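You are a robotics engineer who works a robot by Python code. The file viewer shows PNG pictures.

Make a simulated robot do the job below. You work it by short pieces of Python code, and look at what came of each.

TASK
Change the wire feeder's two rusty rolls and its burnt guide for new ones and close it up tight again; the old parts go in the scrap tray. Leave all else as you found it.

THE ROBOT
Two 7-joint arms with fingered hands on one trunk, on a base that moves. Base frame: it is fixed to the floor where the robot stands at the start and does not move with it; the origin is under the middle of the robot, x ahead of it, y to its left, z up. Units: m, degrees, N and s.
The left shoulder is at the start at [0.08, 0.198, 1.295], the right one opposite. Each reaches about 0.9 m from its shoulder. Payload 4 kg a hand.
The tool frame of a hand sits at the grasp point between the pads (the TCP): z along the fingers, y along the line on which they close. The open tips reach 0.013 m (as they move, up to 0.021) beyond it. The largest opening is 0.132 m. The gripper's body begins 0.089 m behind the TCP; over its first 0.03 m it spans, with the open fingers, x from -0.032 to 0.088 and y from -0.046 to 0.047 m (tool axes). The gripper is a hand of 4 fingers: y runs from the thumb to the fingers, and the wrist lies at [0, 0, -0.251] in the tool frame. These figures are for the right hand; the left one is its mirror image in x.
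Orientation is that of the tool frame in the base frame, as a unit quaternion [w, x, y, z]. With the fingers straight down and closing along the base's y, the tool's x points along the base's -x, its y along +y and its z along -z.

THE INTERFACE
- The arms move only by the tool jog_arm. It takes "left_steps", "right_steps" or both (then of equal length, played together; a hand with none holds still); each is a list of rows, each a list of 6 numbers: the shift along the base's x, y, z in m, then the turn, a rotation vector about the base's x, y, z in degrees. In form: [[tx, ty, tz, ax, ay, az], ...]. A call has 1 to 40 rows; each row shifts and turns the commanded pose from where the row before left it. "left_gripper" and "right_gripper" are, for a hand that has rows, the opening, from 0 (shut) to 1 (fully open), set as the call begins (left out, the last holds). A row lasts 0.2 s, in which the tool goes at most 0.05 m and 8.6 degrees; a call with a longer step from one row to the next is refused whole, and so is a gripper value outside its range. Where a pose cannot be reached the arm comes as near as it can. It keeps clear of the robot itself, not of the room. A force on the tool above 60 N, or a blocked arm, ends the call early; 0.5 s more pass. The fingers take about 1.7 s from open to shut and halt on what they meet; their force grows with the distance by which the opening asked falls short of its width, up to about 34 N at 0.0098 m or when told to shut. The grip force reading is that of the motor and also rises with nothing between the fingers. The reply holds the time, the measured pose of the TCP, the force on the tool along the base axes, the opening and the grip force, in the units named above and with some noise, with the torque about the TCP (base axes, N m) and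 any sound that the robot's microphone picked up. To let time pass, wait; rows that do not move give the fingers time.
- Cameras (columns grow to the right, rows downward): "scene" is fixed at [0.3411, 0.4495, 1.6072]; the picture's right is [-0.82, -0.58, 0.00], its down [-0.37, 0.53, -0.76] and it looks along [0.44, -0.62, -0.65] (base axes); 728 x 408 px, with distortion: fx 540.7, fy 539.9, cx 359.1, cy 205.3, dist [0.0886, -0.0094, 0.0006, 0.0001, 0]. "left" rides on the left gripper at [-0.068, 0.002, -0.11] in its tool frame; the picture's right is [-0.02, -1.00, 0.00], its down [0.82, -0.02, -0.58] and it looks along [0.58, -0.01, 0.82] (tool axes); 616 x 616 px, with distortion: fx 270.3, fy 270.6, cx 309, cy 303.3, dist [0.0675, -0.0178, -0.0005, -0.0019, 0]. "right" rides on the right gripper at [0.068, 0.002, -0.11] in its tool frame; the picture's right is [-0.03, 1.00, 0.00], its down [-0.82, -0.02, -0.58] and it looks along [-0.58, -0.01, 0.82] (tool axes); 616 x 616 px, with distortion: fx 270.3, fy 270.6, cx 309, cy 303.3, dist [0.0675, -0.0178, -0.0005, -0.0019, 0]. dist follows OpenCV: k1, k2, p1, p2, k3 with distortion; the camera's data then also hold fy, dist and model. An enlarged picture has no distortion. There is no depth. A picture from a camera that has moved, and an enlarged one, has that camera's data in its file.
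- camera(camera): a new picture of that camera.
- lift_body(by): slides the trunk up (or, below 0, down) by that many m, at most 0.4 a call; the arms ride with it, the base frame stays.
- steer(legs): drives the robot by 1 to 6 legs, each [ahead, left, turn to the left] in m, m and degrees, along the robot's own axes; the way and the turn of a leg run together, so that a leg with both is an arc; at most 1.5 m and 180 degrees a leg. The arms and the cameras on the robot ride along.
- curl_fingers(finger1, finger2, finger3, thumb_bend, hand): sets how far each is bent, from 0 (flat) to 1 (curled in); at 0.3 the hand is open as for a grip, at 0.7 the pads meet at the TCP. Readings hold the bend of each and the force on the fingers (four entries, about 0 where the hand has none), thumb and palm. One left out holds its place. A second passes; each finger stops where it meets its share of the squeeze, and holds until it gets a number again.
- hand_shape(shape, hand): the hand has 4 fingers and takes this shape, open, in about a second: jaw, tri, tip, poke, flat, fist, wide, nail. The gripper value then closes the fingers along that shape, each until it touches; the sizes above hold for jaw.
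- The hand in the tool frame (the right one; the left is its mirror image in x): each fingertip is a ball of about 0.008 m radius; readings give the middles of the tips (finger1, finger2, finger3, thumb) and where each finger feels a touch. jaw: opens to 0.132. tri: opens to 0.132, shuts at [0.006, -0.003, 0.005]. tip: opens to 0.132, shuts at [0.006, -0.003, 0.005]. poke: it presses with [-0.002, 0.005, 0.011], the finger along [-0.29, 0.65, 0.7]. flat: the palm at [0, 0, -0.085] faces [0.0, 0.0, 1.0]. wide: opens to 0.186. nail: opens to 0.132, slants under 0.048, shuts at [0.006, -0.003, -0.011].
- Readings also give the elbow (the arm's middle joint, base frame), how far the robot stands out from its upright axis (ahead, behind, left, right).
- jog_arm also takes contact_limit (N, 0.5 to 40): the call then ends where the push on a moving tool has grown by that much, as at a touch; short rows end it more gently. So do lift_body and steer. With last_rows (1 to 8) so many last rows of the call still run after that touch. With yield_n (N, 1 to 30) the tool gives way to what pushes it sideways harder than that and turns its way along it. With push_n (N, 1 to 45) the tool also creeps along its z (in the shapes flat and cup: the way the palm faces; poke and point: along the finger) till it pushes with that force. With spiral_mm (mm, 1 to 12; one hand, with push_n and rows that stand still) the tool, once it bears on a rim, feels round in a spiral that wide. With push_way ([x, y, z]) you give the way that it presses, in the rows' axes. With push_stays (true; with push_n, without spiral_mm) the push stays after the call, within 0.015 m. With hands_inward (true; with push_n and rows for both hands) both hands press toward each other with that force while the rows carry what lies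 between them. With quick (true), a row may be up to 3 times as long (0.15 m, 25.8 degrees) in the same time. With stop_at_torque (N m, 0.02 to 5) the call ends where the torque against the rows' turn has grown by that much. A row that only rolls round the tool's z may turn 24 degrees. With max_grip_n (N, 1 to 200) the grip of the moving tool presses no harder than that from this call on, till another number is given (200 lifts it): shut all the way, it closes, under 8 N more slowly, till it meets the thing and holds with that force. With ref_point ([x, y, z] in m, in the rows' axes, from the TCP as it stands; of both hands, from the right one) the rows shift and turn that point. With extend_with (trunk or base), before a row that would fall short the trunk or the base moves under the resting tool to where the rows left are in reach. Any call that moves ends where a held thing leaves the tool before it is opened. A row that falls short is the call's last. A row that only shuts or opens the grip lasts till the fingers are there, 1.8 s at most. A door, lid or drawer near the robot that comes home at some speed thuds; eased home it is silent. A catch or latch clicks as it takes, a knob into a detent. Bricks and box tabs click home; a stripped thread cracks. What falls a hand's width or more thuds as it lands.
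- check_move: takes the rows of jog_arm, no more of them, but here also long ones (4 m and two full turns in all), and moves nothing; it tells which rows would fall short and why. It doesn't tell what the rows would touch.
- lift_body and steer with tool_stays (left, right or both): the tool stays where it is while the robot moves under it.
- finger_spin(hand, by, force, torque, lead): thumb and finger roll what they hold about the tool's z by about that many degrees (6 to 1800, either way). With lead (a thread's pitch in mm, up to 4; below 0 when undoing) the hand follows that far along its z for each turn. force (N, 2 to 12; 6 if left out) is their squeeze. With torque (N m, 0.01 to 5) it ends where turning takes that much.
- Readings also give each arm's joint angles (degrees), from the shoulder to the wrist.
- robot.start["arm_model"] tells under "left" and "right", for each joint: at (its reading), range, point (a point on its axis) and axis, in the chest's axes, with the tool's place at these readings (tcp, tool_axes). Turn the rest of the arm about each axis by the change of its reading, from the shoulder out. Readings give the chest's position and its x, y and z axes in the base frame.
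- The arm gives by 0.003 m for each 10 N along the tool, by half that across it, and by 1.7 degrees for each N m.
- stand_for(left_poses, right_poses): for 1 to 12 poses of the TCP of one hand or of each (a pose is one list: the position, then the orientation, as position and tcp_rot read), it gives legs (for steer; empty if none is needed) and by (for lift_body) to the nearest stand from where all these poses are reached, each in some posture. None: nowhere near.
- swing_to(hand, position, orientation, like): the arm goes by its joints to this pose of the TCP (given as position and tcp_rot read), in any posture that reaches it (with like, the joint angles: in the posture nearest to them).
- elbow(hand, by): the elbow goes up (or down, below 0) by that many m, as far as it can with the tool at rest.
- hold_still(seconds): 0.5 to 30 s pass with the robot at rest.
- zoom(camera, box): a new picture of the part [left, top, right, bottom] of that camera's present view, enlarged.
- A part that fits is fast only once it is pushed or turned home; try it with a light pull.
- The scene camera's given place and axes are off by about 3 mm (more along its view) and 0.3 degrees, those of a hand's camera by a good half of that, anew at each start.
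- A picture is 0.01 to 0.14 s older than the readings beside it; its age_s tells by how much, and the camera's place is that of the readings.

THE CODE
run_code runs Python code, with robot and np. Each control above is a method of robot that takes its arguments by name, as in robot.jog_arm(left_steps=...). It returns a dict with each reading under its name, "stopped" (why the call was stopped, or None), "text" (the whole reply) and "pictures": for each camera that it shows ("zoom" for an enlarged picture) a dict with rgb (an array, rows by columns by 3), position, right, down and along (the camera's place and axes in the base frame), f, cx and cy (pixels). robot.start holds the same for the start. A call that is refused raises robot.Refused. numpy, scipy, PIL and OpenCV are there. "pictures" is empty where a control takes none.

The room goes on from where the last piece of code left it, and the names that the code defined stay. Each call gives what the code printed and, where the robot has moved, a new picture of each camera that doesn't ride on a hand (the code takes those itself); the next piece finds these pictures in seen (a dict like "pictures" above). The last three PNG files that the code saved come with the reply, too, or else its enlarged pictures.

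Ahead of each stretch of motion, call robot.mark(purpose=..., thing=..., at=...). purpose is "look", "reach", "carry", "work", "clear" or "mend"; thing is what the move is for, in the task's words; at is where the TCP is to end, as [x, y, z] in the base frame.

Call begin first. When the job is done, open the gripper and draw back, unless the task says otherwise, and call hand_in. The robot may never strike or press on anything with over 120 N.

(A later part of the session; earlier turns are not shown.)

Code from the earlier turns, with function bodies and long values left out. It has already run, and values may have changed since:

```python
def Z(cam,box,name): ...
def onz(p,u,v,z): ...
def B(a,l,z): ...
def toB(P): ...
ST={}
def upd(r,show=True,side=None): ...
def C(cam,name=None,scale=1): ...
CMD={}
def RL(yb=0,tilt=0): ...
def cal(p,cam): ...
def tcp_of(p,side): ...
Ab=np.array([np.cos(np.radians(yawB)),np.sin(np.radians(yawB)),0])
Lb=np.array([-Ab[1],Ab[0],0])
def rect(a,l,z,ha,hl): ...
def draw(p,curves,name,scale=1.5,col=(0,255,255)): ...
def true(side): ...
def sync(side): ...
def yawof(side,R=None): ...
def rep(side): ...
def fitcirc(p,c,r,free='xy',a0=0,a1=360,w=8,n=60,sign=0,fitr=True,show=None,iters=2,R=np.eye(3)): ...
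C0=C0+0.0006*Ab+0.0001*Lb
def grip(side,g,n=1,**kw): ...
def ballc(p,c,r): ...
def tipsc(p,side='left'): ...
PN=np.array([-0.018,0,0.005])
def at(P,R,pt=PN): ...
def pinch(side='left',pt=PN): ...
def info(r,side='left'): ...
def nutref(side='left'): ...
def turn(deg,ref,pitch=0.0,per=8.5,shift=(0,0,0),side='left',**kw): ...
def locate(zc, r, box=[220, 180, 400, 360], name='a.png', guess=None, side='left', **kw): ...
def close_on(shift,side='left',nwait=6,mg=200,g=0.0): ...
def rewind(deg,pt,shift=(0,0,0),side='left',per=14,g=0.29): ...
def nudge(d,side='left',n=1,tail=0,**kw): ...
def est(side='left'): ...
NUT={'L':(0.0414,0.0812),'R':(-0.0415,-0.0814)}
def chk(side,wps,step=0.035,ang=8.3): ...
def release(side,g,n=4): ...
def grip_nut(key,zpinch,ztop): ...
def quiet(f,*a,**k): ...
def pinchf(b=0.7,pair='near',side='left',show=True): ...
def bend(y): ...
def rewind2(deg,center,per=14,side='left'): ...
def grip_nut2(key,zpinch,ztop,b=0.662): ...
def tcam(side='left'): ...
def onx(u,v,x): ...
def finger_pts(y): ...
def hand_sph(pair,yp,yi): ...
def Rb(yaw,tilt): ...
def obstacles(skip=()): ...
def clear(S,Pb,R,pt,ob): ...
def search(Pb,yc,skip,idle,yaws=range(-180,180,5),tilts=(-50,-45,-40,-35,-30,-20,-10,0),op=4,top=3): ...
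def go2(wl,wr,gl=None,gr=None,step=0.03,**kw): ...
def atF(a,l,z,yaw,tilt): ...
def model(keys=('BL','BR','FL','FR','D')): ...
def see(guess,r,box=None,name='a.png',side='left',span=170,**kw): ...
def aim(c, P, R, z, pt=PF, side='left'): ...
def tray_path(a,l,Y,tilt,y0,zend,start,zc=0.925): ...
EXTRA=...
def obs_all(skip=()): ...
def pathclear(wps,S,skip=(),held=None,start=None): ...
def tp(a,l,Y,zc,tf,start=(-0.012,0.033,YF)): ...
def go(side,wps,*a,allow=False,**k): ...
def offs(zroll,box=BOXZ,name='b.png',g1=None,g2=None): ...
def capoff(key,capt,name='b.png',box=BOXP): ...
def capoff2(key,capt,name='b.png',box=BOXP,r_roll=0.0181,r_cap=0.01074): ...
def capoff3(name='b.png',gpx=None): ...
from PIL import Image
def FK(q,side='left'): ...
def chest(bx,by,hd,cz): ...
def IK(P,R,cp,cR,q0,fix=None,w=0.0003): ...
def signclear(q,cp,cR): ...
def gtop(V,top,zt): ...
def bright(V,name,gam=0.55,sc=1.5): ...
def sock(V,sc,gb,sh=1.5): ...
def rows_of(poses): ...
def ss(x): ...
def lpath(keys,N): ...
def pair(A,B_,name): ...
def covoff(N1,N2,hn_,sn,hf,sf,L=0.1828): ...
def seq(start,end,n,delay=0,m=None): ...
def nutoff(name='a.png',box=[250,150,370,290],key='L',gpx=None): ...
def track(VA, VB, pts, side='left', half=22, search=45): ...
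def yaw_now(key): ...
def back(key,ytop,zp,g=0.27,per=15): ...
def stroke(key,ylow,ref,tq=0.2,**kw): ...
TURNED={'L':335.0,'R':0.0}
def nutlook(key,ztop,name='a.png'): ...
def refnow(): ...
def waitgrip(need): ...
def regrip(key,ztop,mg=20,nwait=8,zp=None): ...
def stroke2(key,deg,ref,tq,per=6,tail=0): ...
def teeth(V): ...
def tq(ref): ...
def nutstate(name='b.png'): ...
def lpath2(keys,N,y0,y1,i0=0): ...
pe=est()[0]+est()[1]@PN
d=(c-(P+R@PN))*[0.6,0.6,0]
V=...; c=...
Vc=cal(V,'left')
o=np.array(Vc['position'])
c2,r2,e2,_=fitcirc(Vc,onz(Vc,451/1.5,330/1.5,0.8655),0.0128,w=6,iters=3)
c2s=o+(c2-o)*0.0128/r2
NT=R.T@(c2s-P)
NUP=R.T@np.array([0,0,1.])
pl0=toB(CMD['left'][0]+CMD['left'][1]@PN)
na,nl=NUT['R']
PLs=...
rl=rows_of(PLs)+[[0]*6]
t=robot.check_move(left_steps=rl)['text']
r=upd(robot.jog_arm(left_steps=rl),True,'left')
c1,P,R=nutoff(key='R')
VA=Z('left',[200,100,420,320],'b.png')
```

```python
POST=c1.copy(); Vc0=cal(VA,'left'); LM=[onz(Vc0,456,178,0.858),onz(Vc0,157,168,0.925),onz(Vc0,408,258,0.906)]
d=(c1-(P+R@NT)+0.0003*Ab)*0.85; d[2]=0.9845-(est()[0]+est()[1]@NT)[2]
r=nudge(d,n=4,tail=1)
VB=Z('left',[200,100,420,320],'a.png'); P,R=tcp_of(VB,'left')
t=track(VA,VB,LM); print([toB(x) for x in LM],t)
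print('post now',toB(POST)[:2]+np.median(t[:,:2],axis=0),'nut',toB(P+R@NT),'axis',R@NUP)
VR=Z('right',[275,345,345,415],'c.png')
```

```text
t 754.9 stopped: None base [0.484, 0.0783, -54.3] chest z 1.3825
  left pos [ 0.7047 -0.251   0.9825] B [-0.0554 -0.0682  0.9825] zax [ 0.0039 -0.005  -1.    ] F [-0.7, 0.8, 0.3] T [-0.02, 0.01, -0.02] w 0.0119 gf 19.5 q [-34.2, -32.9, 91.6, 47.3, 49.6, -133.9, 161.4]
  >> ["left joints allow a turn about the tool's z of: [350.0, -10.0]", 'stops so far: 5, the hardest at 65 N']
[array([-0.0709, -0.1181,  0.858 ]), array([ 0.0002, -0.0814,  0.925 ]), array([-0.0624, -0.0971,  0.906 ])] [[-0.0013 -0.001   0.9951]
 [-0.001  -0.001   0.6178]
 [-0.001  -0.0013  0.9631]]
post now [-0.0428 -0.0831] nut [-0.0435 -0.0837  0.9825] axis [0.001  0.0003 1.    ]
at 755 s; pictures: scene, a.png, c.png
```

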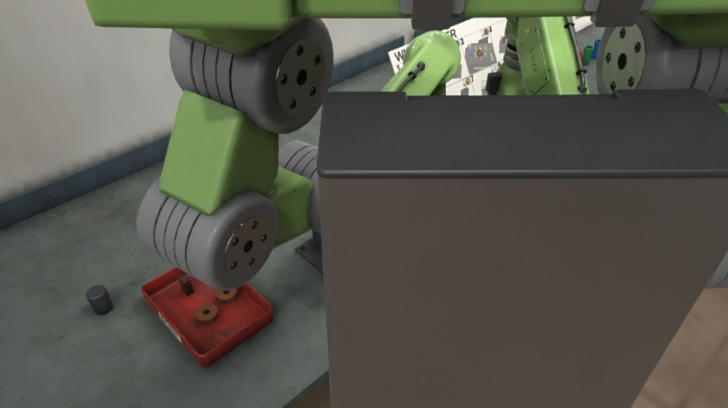

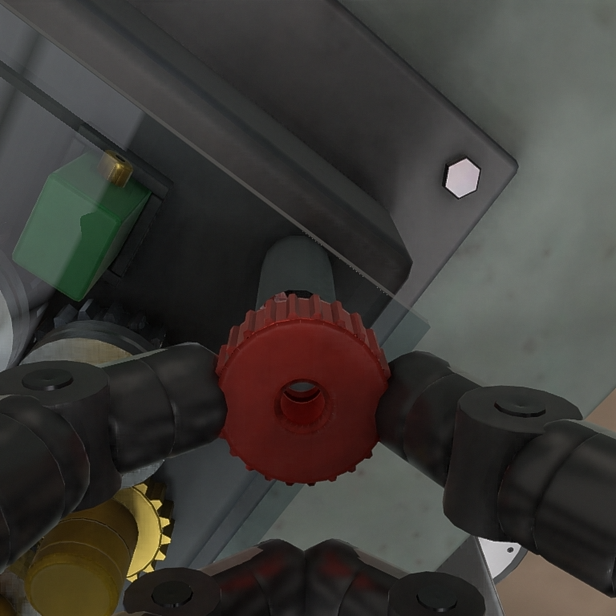

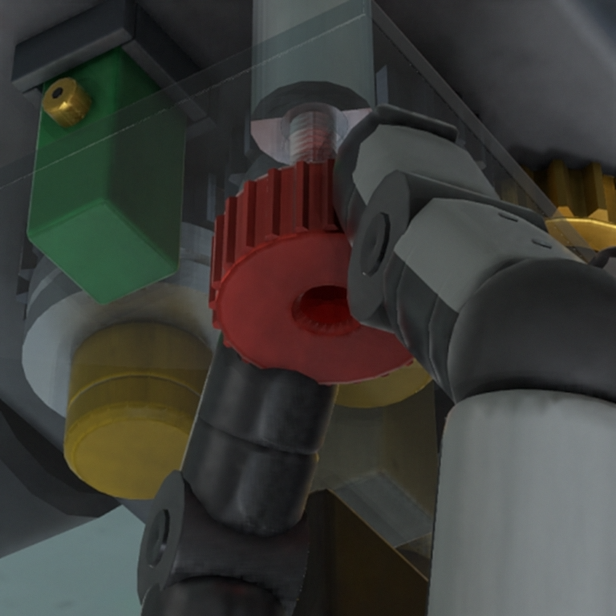

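```python
print(toB(C0+np.array(VR['right'])))
r=nudge(0.001*Ab-0.0003*Lb+np.array([0,0,0.0]),n=1,tail=1)
VR=Z('right',[275,345,345,415],'b.png')
r=nudge(np.array([0,0,-0.009]),n=7,contact_limit=3.5)
VB=Z('left',[200,100,420,320],'a.png'); P,R=tcp_of(VB,'left')
t=track(VA,VB,LM); print('post now',toB(POST)[:2]+np.median(t[:,:2],axis=0),'nut',toB(P+R@NT),toB(est()[0]+est()[1]@NT))
VR=Z('right',[275,345,345,415],'c.png')
```

```text
[-0.837   0.5472  0.0008]
t 755.8 stopped: None base [0.484, 0.0783, -54.3] chest z 1.3825
  left pos [ 0.7054 -0.2515  0.9826] B [-0.0546 -0.0685  0.9826] zax [ 0.0039 -0.005  -1.    ] F [1.9, 0.4, -0.1] T [0.0, 0.03, 0.0] w 0.0119 gf 20.1 q [-34.0, -32.6, 91.5, 47.2, 49.6, -133.8, 161.2]
  >> ["left joints allow a turn about the tool's z of: [350.0, -10.0]", 'stops so far: 5, the hardest at 65 N']
t 757.6 stopped: stopped in row 7 (left hand): the force on the tool changed by as much as was asked; the commanded pose now lies on the row's line, as far along as the tool got base [0.484, 0.0783, -54.3] chest z 1.3778
  left pos [ 0.7063 -0.2514  0.9777] B [-0.0537 -0.0683  0.9777] zax [ 0.0006 -0.01   -0.9999] F [0.9, 1.1, 1.9] T [0.0, -0.01, 0.04] w 0.0118 gf 20.0 q [-34.0, -31.4, 88.0, 50.8, 51.3, -136.3, 162.9]
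  >> ["left joints allow a turn about the tool's z of: [350.0, -10.0]", 'stops so far: 5, the hardest at 65 N', "stopped in row 7 (left hand): the force on the tool changed by as much as was asked; the commanded pose now lies on the row's line, as far along as the tool got"]
post now [-0.043  -0.0824] nut [-0.0422 -0.0832  0.9784] [-0.0416 -0.0831  0.9787]
at 758 s; pictures: scene, b.png, a.png, c.png
```

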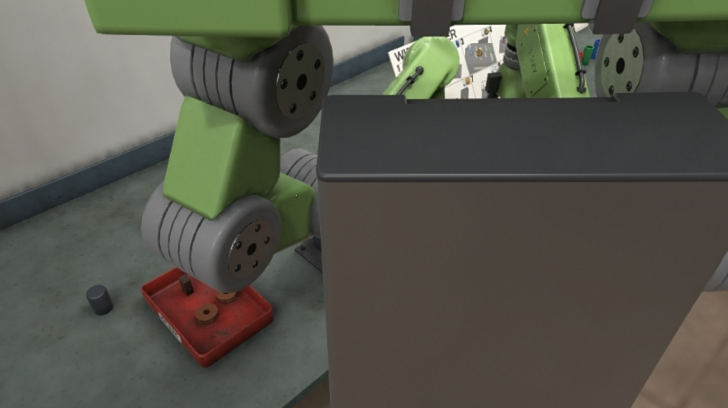

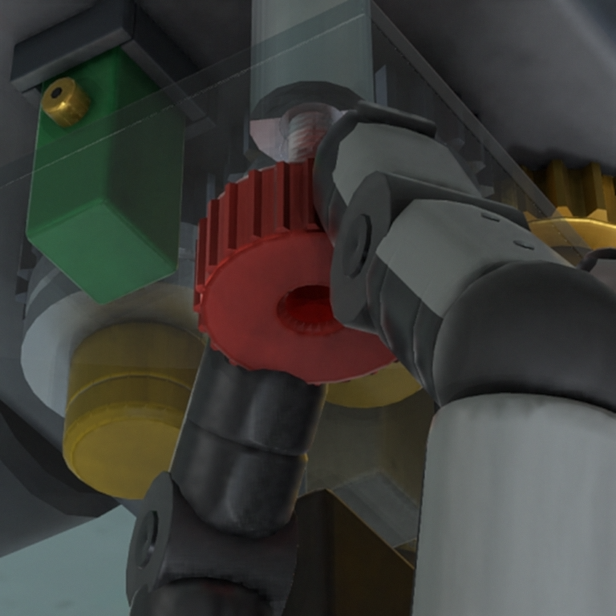

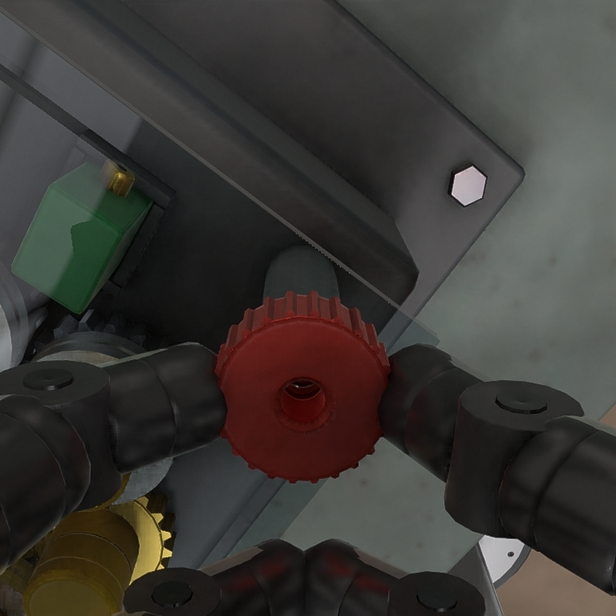

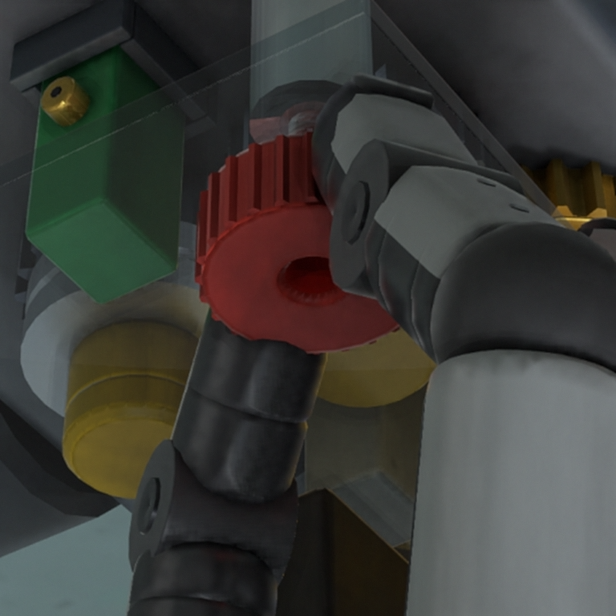

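```python
robot.mark(purpose='work',thing='screw the second red nut down on the front-right stud',at=list(map(float,at(B(na,nl,0.968),RL(0,0),PN)[0])))
ref=np.array([-0.0190,0.0019,0.005])
r=turn(-160,ref,push_n=4); print(r.get('heard'))
V=Z('left',[220,180,400,360],'a.png')
VR=Z('right',[275,345,345,415],'c.png')
F=np.array(r['left_ft_force'])
if not r['stopped'] and np.linalg.norm(F[:2])<9:
    r=turn(-172,ref,shift=tuple(np.array([F[0],F[1],0])*0.00012),push_n=4); print(r.get('heard'))
    V=Z('left',[220,180,400,360],'a.png')
    VR=Z('right',[275,345,345,415],'b.png'); TURNED['R']=332.0
```

```text
t 761.9 stopped: None base [0.484, 0.0783, -54.3] chest z 1.3778
  left pos [ 0.7289 -0.2799  0.9772] B [-0.0263 -0.0921  0.9772] zax [-0.0047  0.0042 -1.    ] F [1.7, 1.1, 4.7] T [0.09, 0.04, -0.05] w 0.0116 gf 20.0 q [-30.6, -11.8, 61.6, 65.2, 65.5, -154.1, 13.5]
  >> ["left joints allow a turn about the tool's z of: [190.0, -180.0]", 'stops so far: 5, the hardest at 65 N']
  w 0.0116 gf 20.0 ff [18.8, 0.0, 0.1, 0.0, 20.6, 0.0] bend [0.64, 0.71, 0.72, 0.64] meanF None F [1.7, 1.1, 4.7] T [0.09, 0.04, -0.05]
  tips [[-0.0173, 0.019, 0.004], [0.0182, 0.006, 0.0042], [0.0181, -0.0041, 0.0048], [-0.0191, -0.0161, 0.0051]] touch [[-0.0187, 0.0154, 0.0041], None, None, [-0.0187, -0.0118, 0.0059]]
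  ref at [-0.0418 -0.0831  0.9703] yaw -36.09676522172986
None
t 766.6 stopped: None base [0.4841, 0.0783, -54.3] chest z 1.3778
  left pos [ 0.6984 -0.2568  0.9757] B [-0.0605 -0.075   0.9757] zax [ 0.0031 -0.0032 -1.    ] F [1.2, 2.1, 4.2] T [-0.05, -0.04, 0.08] w 0.0122 gf 19.5 q [-35.2, -14.2, 55.7, 77.0, 75.0, -165.1, -143.8]
  >> ["left joints allow a turn about the tool's z of: [20.0, -340.0]", 'stops so far: 5, the hardest at 65 N']
  w 0.0122 gf 19.5 ff [20.6, 0.0, 0.0, 0.0, 19.0, 0.1] bend [0.63, 0.71, 0.72, 0.64] meanF None F [1.2, 2.1, 4.2] T [-0.05, -0.04, 0.08]
  tips [[-0.0181, 0.0199, 0.0044], [0.0182, 0.006, 0.0042], [0.0181, -0.0041, 0.0048], [-0.0191, -0.0161, 0.0051]] touch [[-0.0186, 0.0151, 0.0035], None, None, [-0.0181, -0.0112, 0.0049]]
  ref at [-0.0415 -0.0846  0.9701] yaw 152.15833392652416
None
at 767 s; pictures: scene, c.png, a.png, b.png
```

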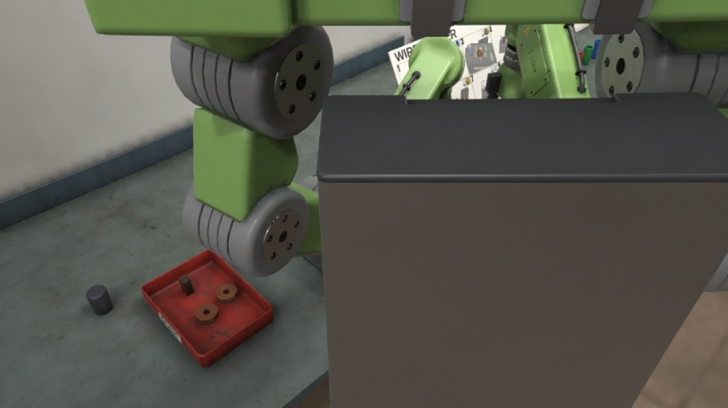

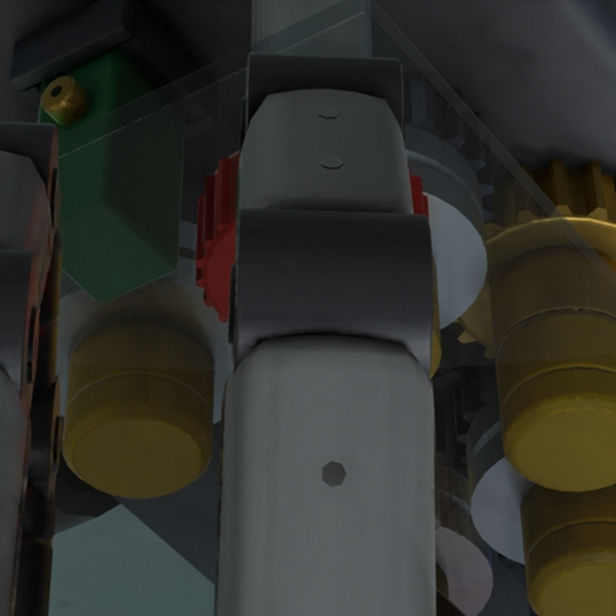

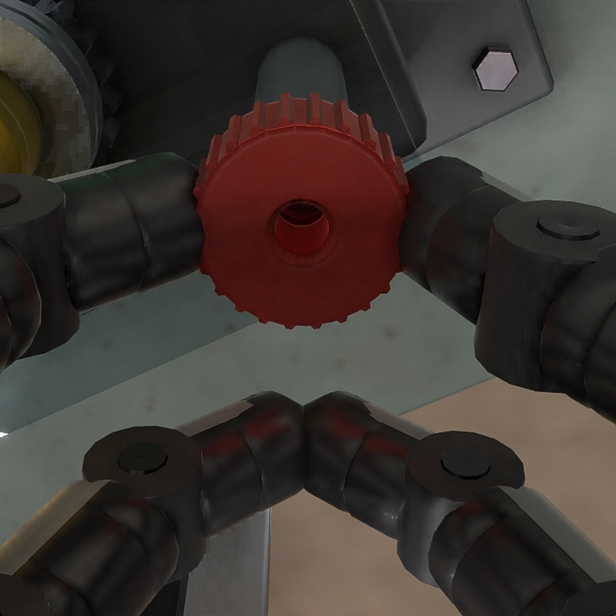

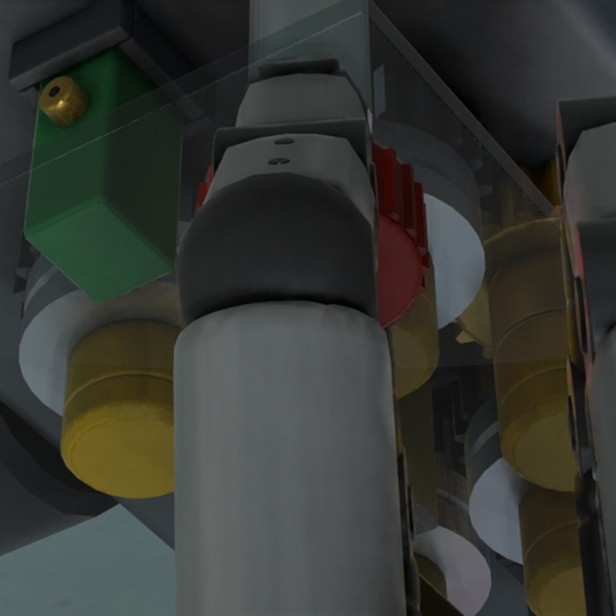

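```python
NUT['R']=(-0.0421,-0.0828)
back('R',124,0.9715,g=0.28)
VR=Z('right',[275,345,345,415],'b.png')
ref=regrip('R',0.976,zp=0.9712)
r=stroke('R',-210,ref)
if not r['stopped']:
    back('R',124,0.971,g=0.28)
    VR=Z('right',[275,345,345,415],'c.png')
```

```text
back: t 774.7 None pinch [-0.0424 -0.0827  0.9703] yaw 124 q [-33.5, -31.1, 88.6, 49.5, 51.7, -136.8, 163.1]
  nut [-0.0422 -0.085   0.976 ] in tool [-0.0192 -0.0005 -0.0013] w 225
  grip: corr [ 0.0002 -0.0009  0.0007] ff [17.6, 0.0, 0.0, 0.1, 18.0, 0.0] F [-0.2, 0.0, -0.1] touch [[-0.0184, 0.0132, 0.0046], None, None, [-0.0181, -0.0131, 0.0051]]
stroke: t 786.7 None None turned 334 total 666 F [-0.6 -0.8 -3.5] Tz about nut -0.042 pinch [-0.0419 -0.0832  0.971 ] q [-34.3, -13.1, 49.2, 79.1, 66.2, -154.7, -156.2]
back: t 794.5 None pinch [-0.0422 -0.0828  0.9707] yaw 124 q [-33.6, -34.2, 94.4, 41.4, 44.8, -126.5, 156.3]
at 794 s; pictures: scene, b.png, a.png, c.png
```

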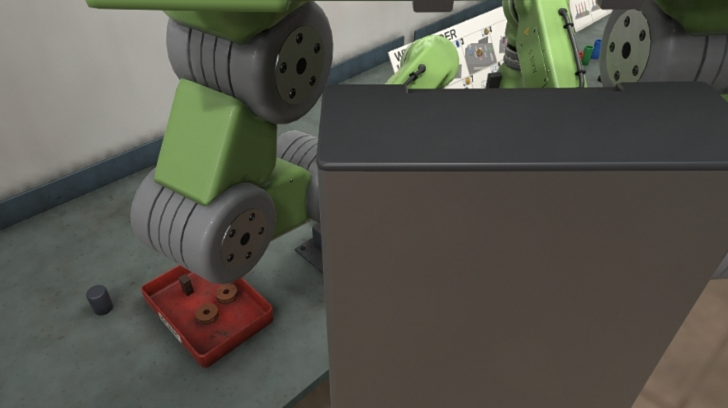

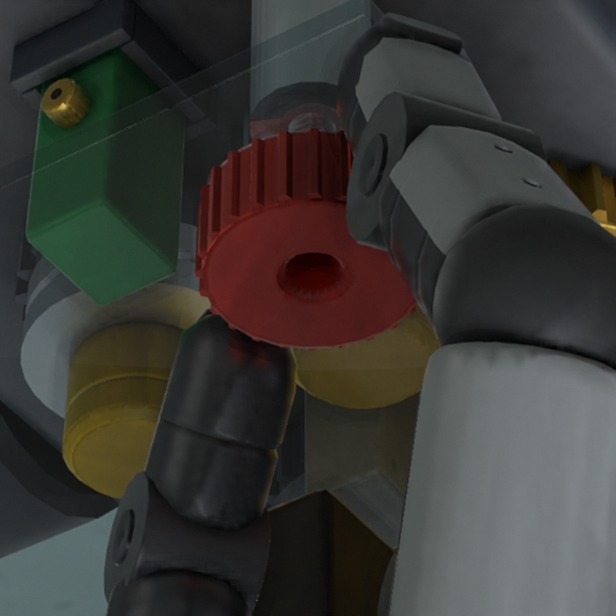

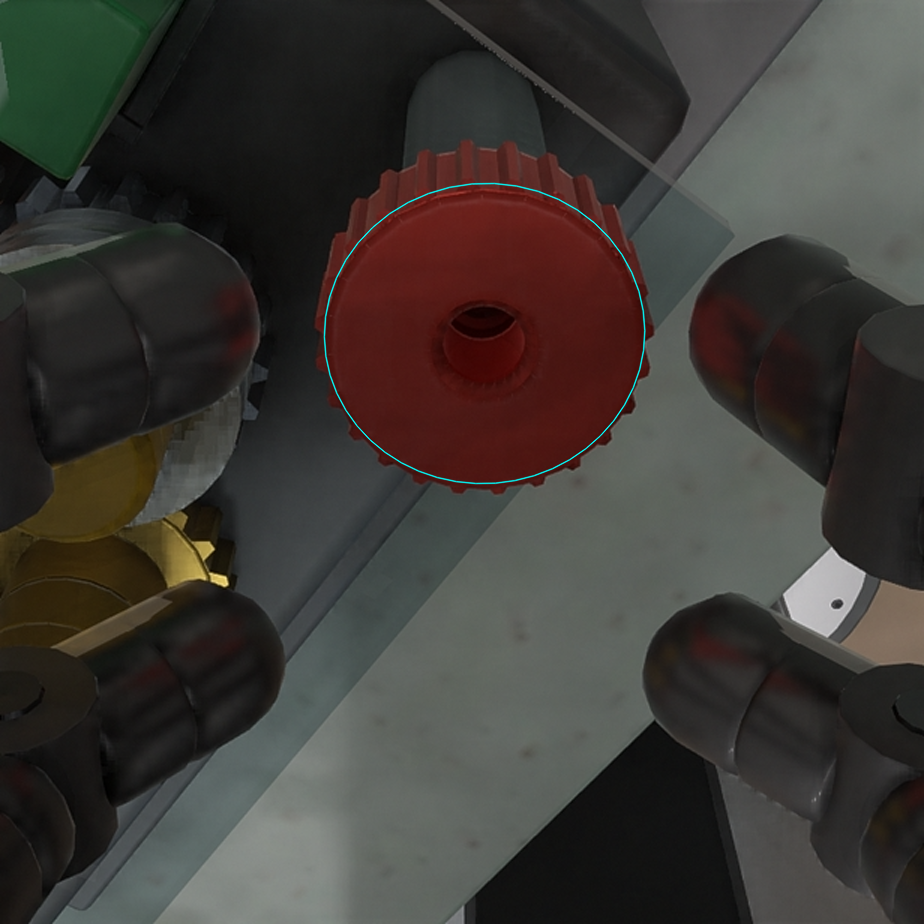

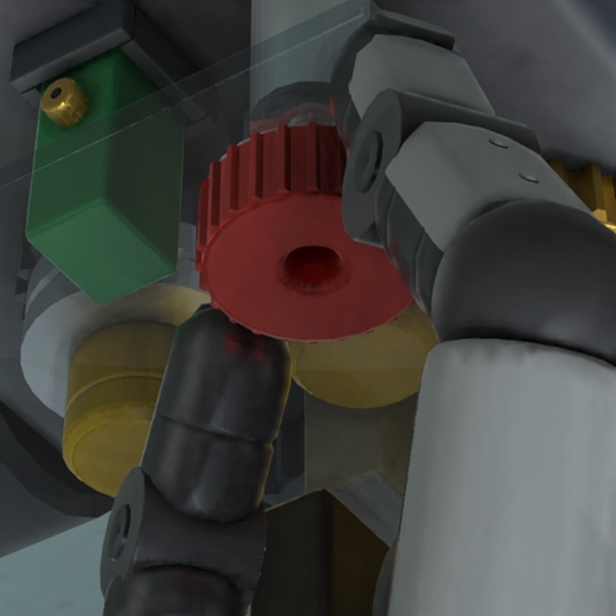

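```python
for i,(zt,zp) in enumerate([(0.9752,0.9705),(0.9743,0.9698),(0.9733,0.9692)]):
    if i: back('R',124,zp,g=0.28)
    c,P,R=nutlook('R',zt); d=(c-(P+R@PN))*[0.7,0.7,0]; Pe,Re=est(); d[2]=np.clip(0.7*(zp-(Pe+Re@PN)[2]),-0.003,0.003); assert np.linalg.norm(d)<0.005
    r=upd(robot.jog_arm(left_steps=[[*map(float,d),0,0,0]]+[[0]*6]*8,left_gripper=0.0,max_grip_n=20),False); waitgrip(5)
    print('  ff',ST['left_finger forces'])
    r=stroke('R',-210,refnow())
    if r['stopped']: break
VR=Z('right',[275,345,345,415],'c.png')
```

```text
nut [-0.0422 -0.0836  0.9752] in tool [-0.0182 -0.0003  0.0003] w 223
  ff [17.6, 0.0, 0.0, 0.1, 17.3, 0.1]
stroke: t 806.1 None None turned 334 total 1000 F [ 2.3  0.7 -1.9] Tz about nut -0.006 pinch [-0.0431 -0.0819  0.9701] q [-34.7, -14.5, 52.2, 77.3, 65.0, -153.7, -156.3]
back: t 814.2 None pinch [-0.0419 -0.0835  0.9702] yaw 124 q [-33.6, -34.3, 96.4, 40.1, 45.3, -127.6, 156.6]
  nut [-0.0421 -0.0839  0.9743] in tool [-0.0176 -0.0004 -0.    ] w 220
  ff [17.1, 0.1, 0.0, 0.0, 17.1, 0.0]
stroke: t 826.1 None None turned 333 total 1333 F [-1.3 -1.3 -0.7] Tz about nut 0.053 pinch [-0.0416 -0.0816  0.9693] q [-34.6, -15.3, 53.8, 76.3, 63.8, -152.5, -157.2]
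back: t 833.9 None pinch [-0.0435 -0.0825  0.9696] yaw 124 q [-33.7, -34.6, 96.1, 41.4, 46.1, -128.6, 157.7]
  nut [-0.0432 -0.0835  0.9733] in tool [-0.0187  0.0005  0.0012] w 221
  ff [17.8, 0.0, 0.0, 0.0, 17.4, 0.0]
stroke: t 845.1 None None turned 334 total 1668 F [-0.6 -1.1 -0.3] Tz about nut 0.002 pinch [-0.0425 -0.0823  0.9687] q [-34.6, -14.5, 51.6, 78.2, 64.8, -153.7, -157.1]
at 845 s; pictures: scene, a.png, c.png
```

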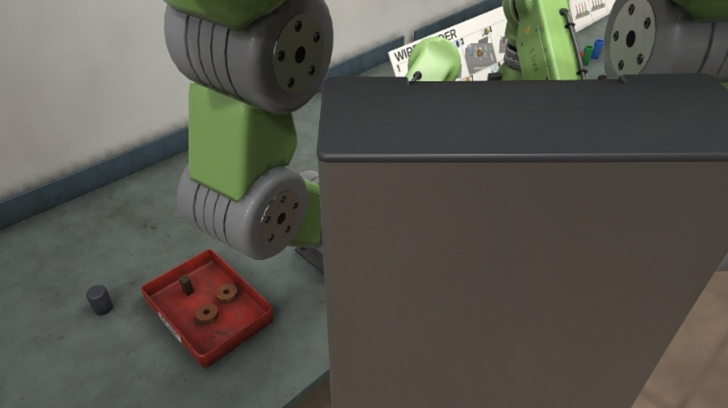

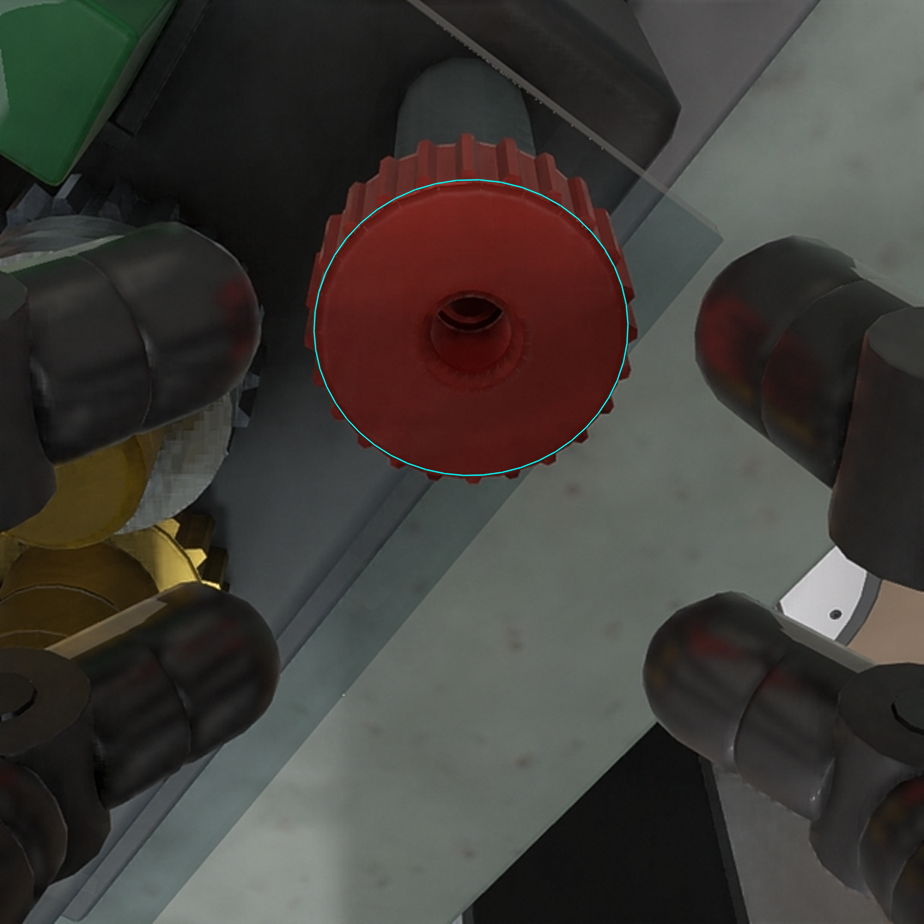

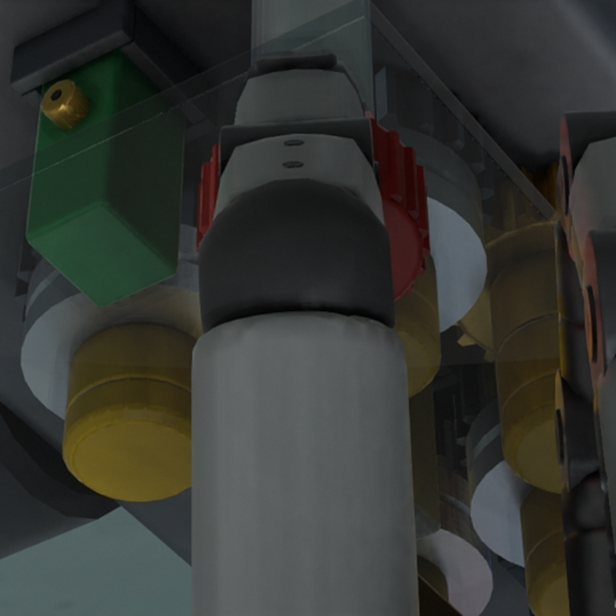

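```python
back('R',124,0.968,g=0.28)
VR=Z('right',[275,345,345,415],'c.png')
ref=regrip('R',0.9722,mg=200,nwait=9,zp=0.9678)
s=nutstate('a.png'); print('   knurl %.1f cx %.0f cy %.0f xoff %.1f'%s[:4])
ref[0]=-0.018+0.0005*s[3]
r=stroke2('R',-260,ref,0.2,per=6.6)
s=nutstate(); print('   knurl %.1f cx %.0f cy %.0f xoff %.1f'%s[:4],'tq %.3f'%tq(ref))
```

```text
back: t 852.4 None pinch [-0.0412 -0.0818  0.9681] yaw 124 q [-33.5, -34.0, 95.0, 42.0, 46.6, -129.4, 158.2]
  nut [-0.0427 -0.084   0.9722] in tool [-0.0188 -0.0012  0.0002] w 222
  grip: corr [-0.0004 -0.0009 -0.0002] ff [31.0, 0.0, 0.0, 0.0, 31.9, 0.1] F [-0.2, -1.5, -0.3] touch [[-0.0193, 0.0141, 0.004], None, None, [-0.0184, -0.0118, 0.005]]
   knurl -6.5 cx 314 cy 214 xoff 0.1
stroke: t 863.6 stopped in row 36 (left hand): the torque grew by the amount asked; the commanded pose is now the measured one None turned 224.7 total 1892 yaw -100.4 F [-0.5 -1.4  0.2] T [-0.02  0.05  0.17] Tz about nut 0.169 pinch [-0.0416 -0.0837  0.9674] ff [33.8, 0.0, 0.0, 0.0, 32.6, 0.0]
   knurl -5.8 cx 310 cy 212 xoff -0.1 tq 0.169
at 864 s; pictures: scene, c.png, a.png, b.png
```

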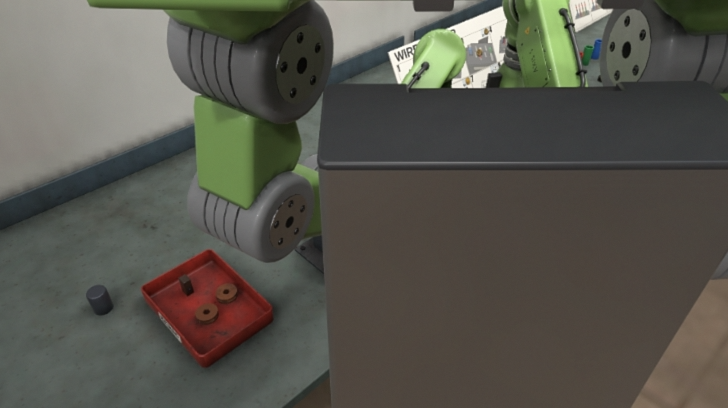

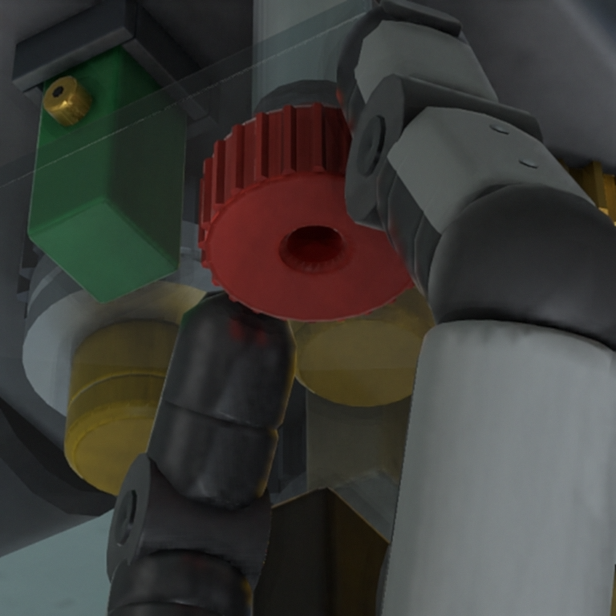

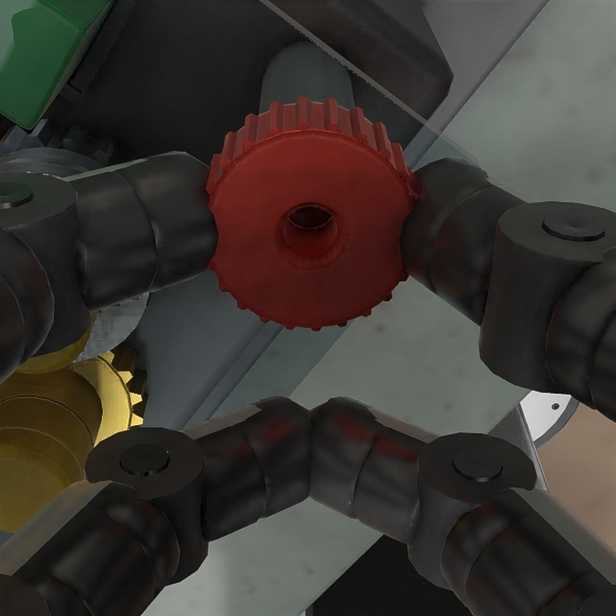

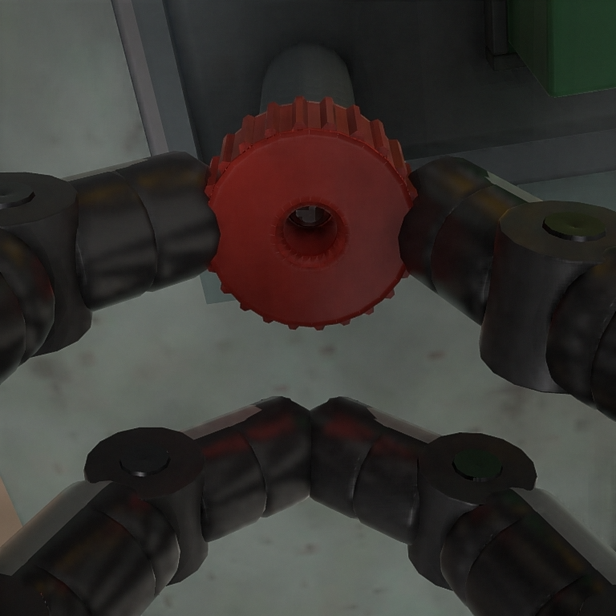

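```python
for deg in [-24,-12,-12,-10,-10]:
    r=stroke2('R',deg,ref,0.5,per=4,tail=1)
    s=nutstate(); t_=tq(ref); print('   knurl %.1f cx %.0f cy %.0f xoff %.1f'%s[:4],'tq %.3f'%t_)
    if t_>0.42 or r['stopped'] or r.get('heard') or abs(s[3])>2.2: break
```

```text
stroke: t 865.2 None None turned 23.9 total 1916 yaw -124.3 F [-1.9 -0.8  0.1] T [0.01 0.02 0.26] Tz about nut 0.244 pinch [-0.0419 -0.0838  0.9665] ff [33.2, 0.0, 0.0, 0.0, 33.2, 0.0]
   knurl -2.0 cx 312 cy 214 xoff 0.1 tq 0.244
stroke: t 866.5 None None turned 11.7 total 1928 yaw -136.0 F [-2.5  0.3  0.5] T [0.   0.06 0.31] Tz about nut 0.279 pinch [-0.042  -0.0847  0.9667] ff [34.4, 0.0, 0.0, 0.1, 32.4, 0.1]
   knurl -2.4 cx 309 cy 212 xoff -0.1 tq 0.279
stroke: t 867.9 None None turned 12.1 total 1940 yaw -148.0 F [-0.4 -0.5 -0.9] T [-0.01  0.04  0.28] Tz about nut 0.285 pinch [-0.0425 -0.0834  0.9664] ff [33.5, 0.1, 0.0, 0.0, 33.9, 0.0]
   knurl -2.9 cx 308 cy 214 xoff 0.1 tq 0.285
stroke: t 869.1 None None turned 10.0 total 1950 yaw -158.0 F [-1.5 -0.6  0. ] T [0.03 0.04 0.32] Tz about nut 0.324 pinch [-0.0428 -0.0837  0.9675] ff [34.0, 0.0, 0.0, 0.0, 33.7, 0.0]
   knurl -7.4 cx 312 cy 218 xoff 0.6 tq 0.324
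stroke: t 870.5 None None turned 10.0 total 1960 yaw -168.0 F [-2.2 -0.8 -0.7] T [-0.01  0.02  0.33] Tz about nut 0.342 pinch [-0.0424 -0.0837  0.9667] ff [34.1, 0.0, 0.0, 0.0, 34.7, 0.0]
   knurl 6.5 cx 312 cy 218 xoff 0.7 tq 0.342
at 870 s; pictures: scene, b.png
```

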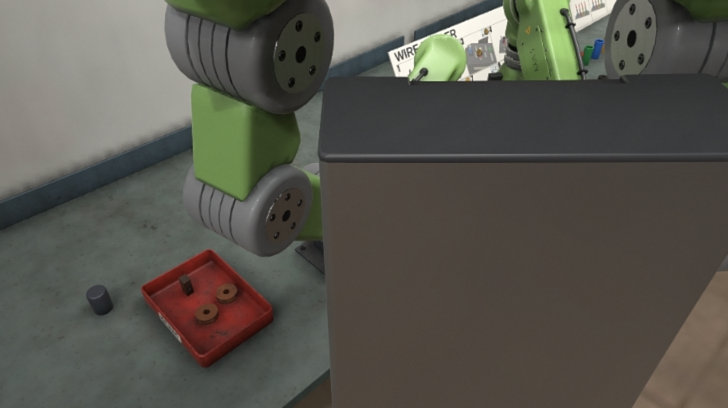

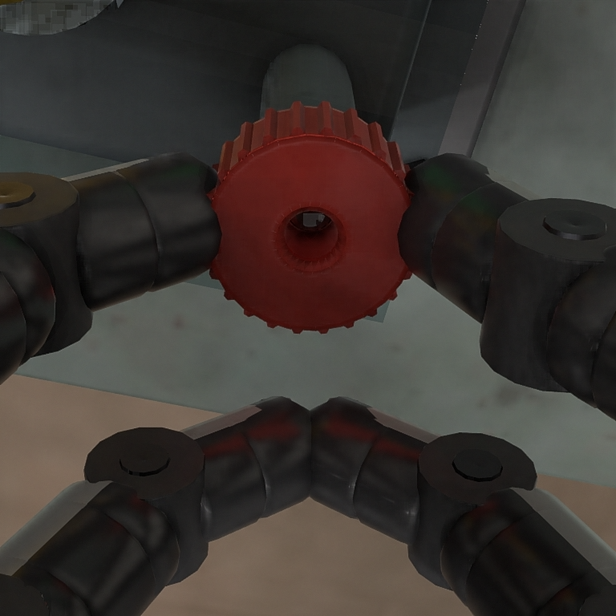

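```python
for deg in [-12,-12,-12]:
    r=stroke2('R',deg,ref,0.5,per=4,tail=1)
    s=nutstate(); t_=tq(ref); print('   knurl %.1f cx %.0f cy %.0f xoff %.1f'%s[:4],'tq %.3f'%t_)
    if t_>0.45 or r['stopped'] or r.get('heard') or abs(s[3])>2.2: break
```

```text
stroke: t 871.8 None None turned 12.3 total 1972 yaw -180.3 F [ 3.5  1.2 -1.1] T [ 0.04 -0.02  0.23] Tz about nut 0.200 pinch [-0.0397 -0.0851  0.9671] ff [31.4, 0.0, 0.0, 0.1, 32.7, 0.0]
   knurl 0.2 cx 314 cy 232 xoff 2.6 tq 0.200
at 872 s; pictures: scene, b.png
```

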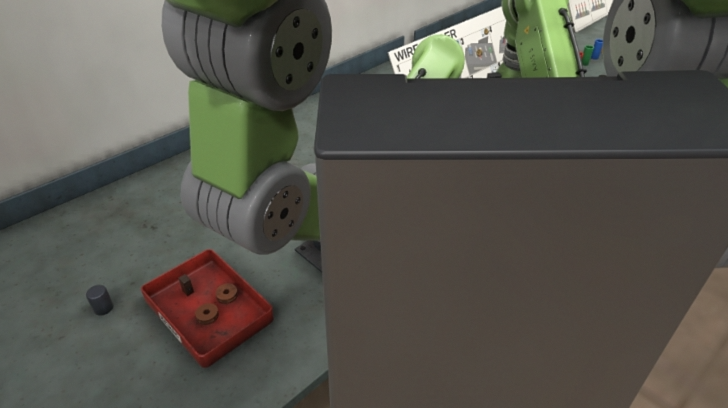

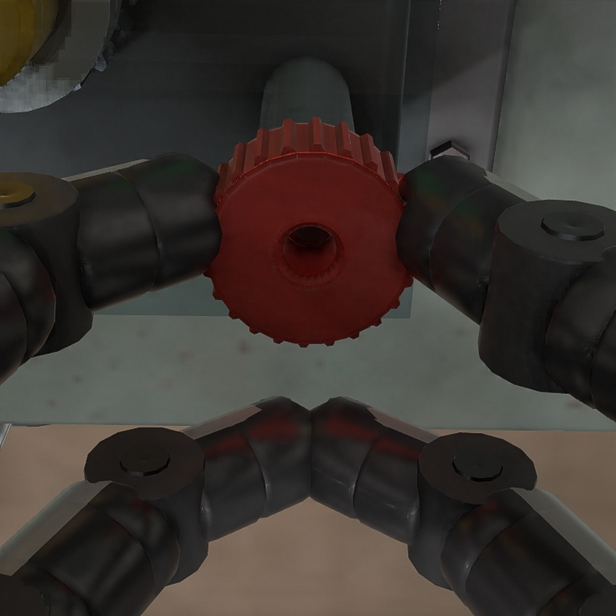

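```python
r=upd(robot.jog_arm(left_steps=[[0]*6]*2,left_gripper=0.3),False); print(r['stopped'])
CMD['left']=est(); pl0=toB(CMD['left'][0]+CMD['left'][1]@PN); y0=yaw_now('R'); print(pl0,y0,ST['left_joint angles'])
PLs=lpath([(0,*pl0,y0,0),(3,pl0[0],pl0[1],1.0,y0,0),(9,-0.035,-0.045,1.06,y0+20,-8)],9)
rl=rows_of(PLs)
t=robot.check_move(left_steps=rl)['text']; print(t[:300])
if t.startswith('every'):
    robot.mark(purpose='clear',thing='second red nut, tight; hand drawn back from the wire feeder',at=list(map(float,PLs[-1][0])))
    r=upd(robot.jog_arm(left_steps=rl,left_gripper=0.5),True,'left'); print(r['stopped'])
    C('left','a.png',1.5)
    Z('right',[235,325,385,475],'c.png')
```

```text
None
[-0.0416 -0.085   0.9669] -180.66096081777278 [-34.9, -12.2, 50.9, 75.3, 62.9, -150.7, -129.4]
every row is in reach
left fingertips at the last pose, as now bent (base frame): [[0.725, -0.203, 1.061], [0.69, -0.21, 1.056], [0.698, -0.264, 1.056], [0.733, -0.259, 1.061]]
t 875.5 stopped: None base [0.484, 0.0783, -54.3] chest z 1.4183
  left pos [ 0.7117 -0.2338  1.0641] B [-0.0517 -0.05    1.0641] zax [ 0.1406  0.0192 -0.9899] F [0.0, 0.1, 0.1] T [0.01, 0.0, 0.02] w 0.0654 gf 0.0 q [-38.4, -29.8, 86.3, 59.8, 63.1, -161.6, -100.1]
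None
at 876 s; pictures: scene, a.png, c.png
```

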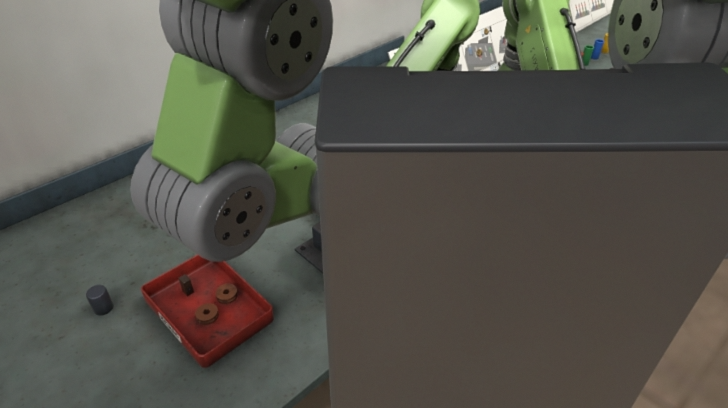

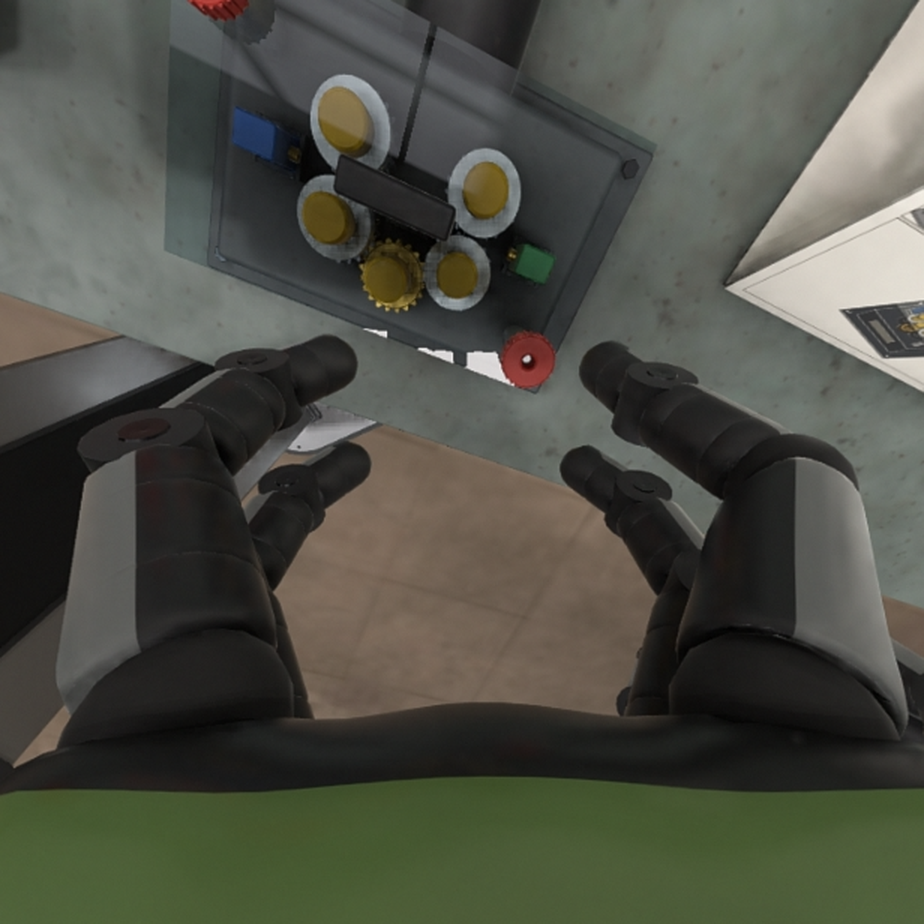

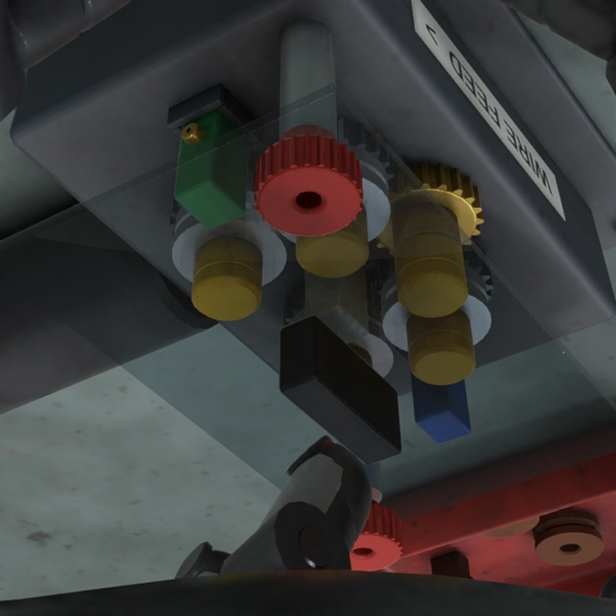

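```python
now=C('scene','x.png',1)
a0=robot.start['pictures']['scene']['rgb']; a1=now['rgb']
Image.fromarray(np.hstack([a0[230:390,70:300],a1[230:390,70:300]])).resize((1380,480),Image.LANCZOS).save('a.png')
Z('scene',[108,232,308,372],'b.png')
Z('left',[110,0,450,340],'c.png')
print(ST['left_grip_width'],ST['right_grip_width'],ST['left_ft_force'],ST['right_ft_force'],ST['stops so far'])
```

```text
0.0654 0.0403 [0.0, 0.1, 0.1] [-0.7, 0.1, -0.4] 5, the hardest at 65 N
at 876 s; pictures: a.png, b.png, c.png
```

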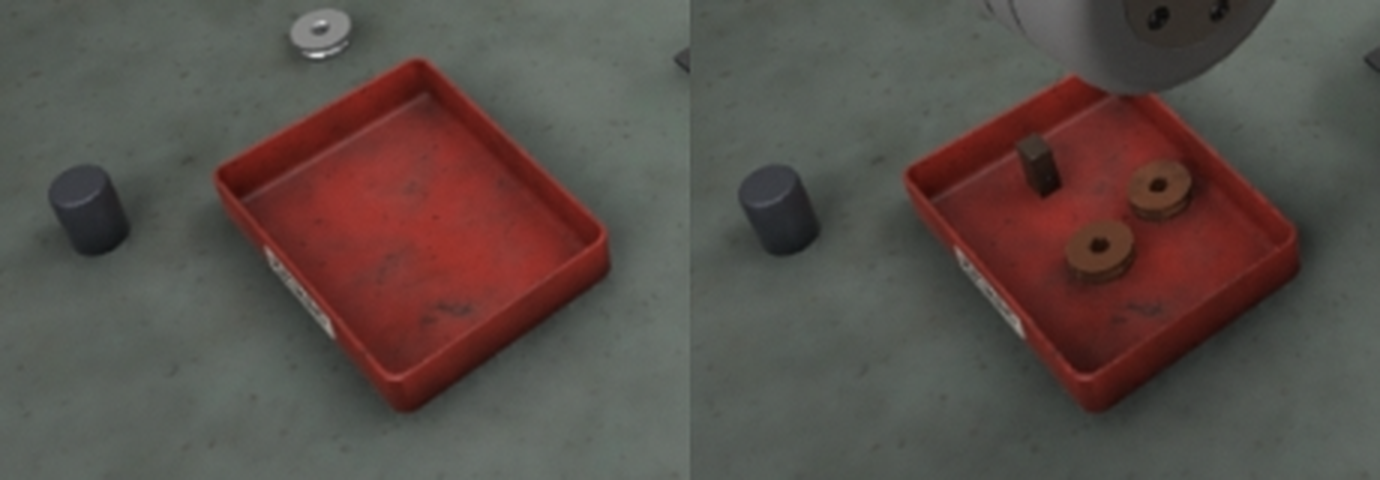

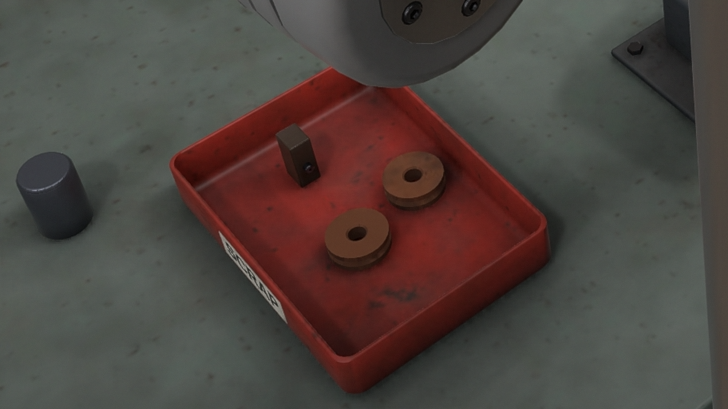

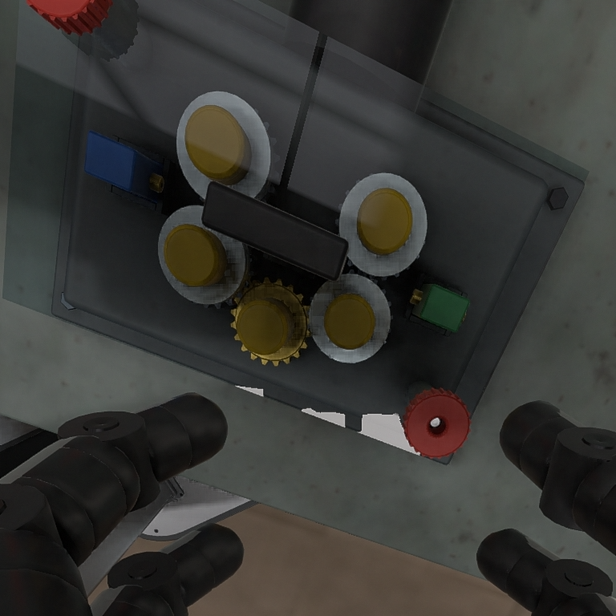

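Request:
hand_in()

```text
Handed in.
```

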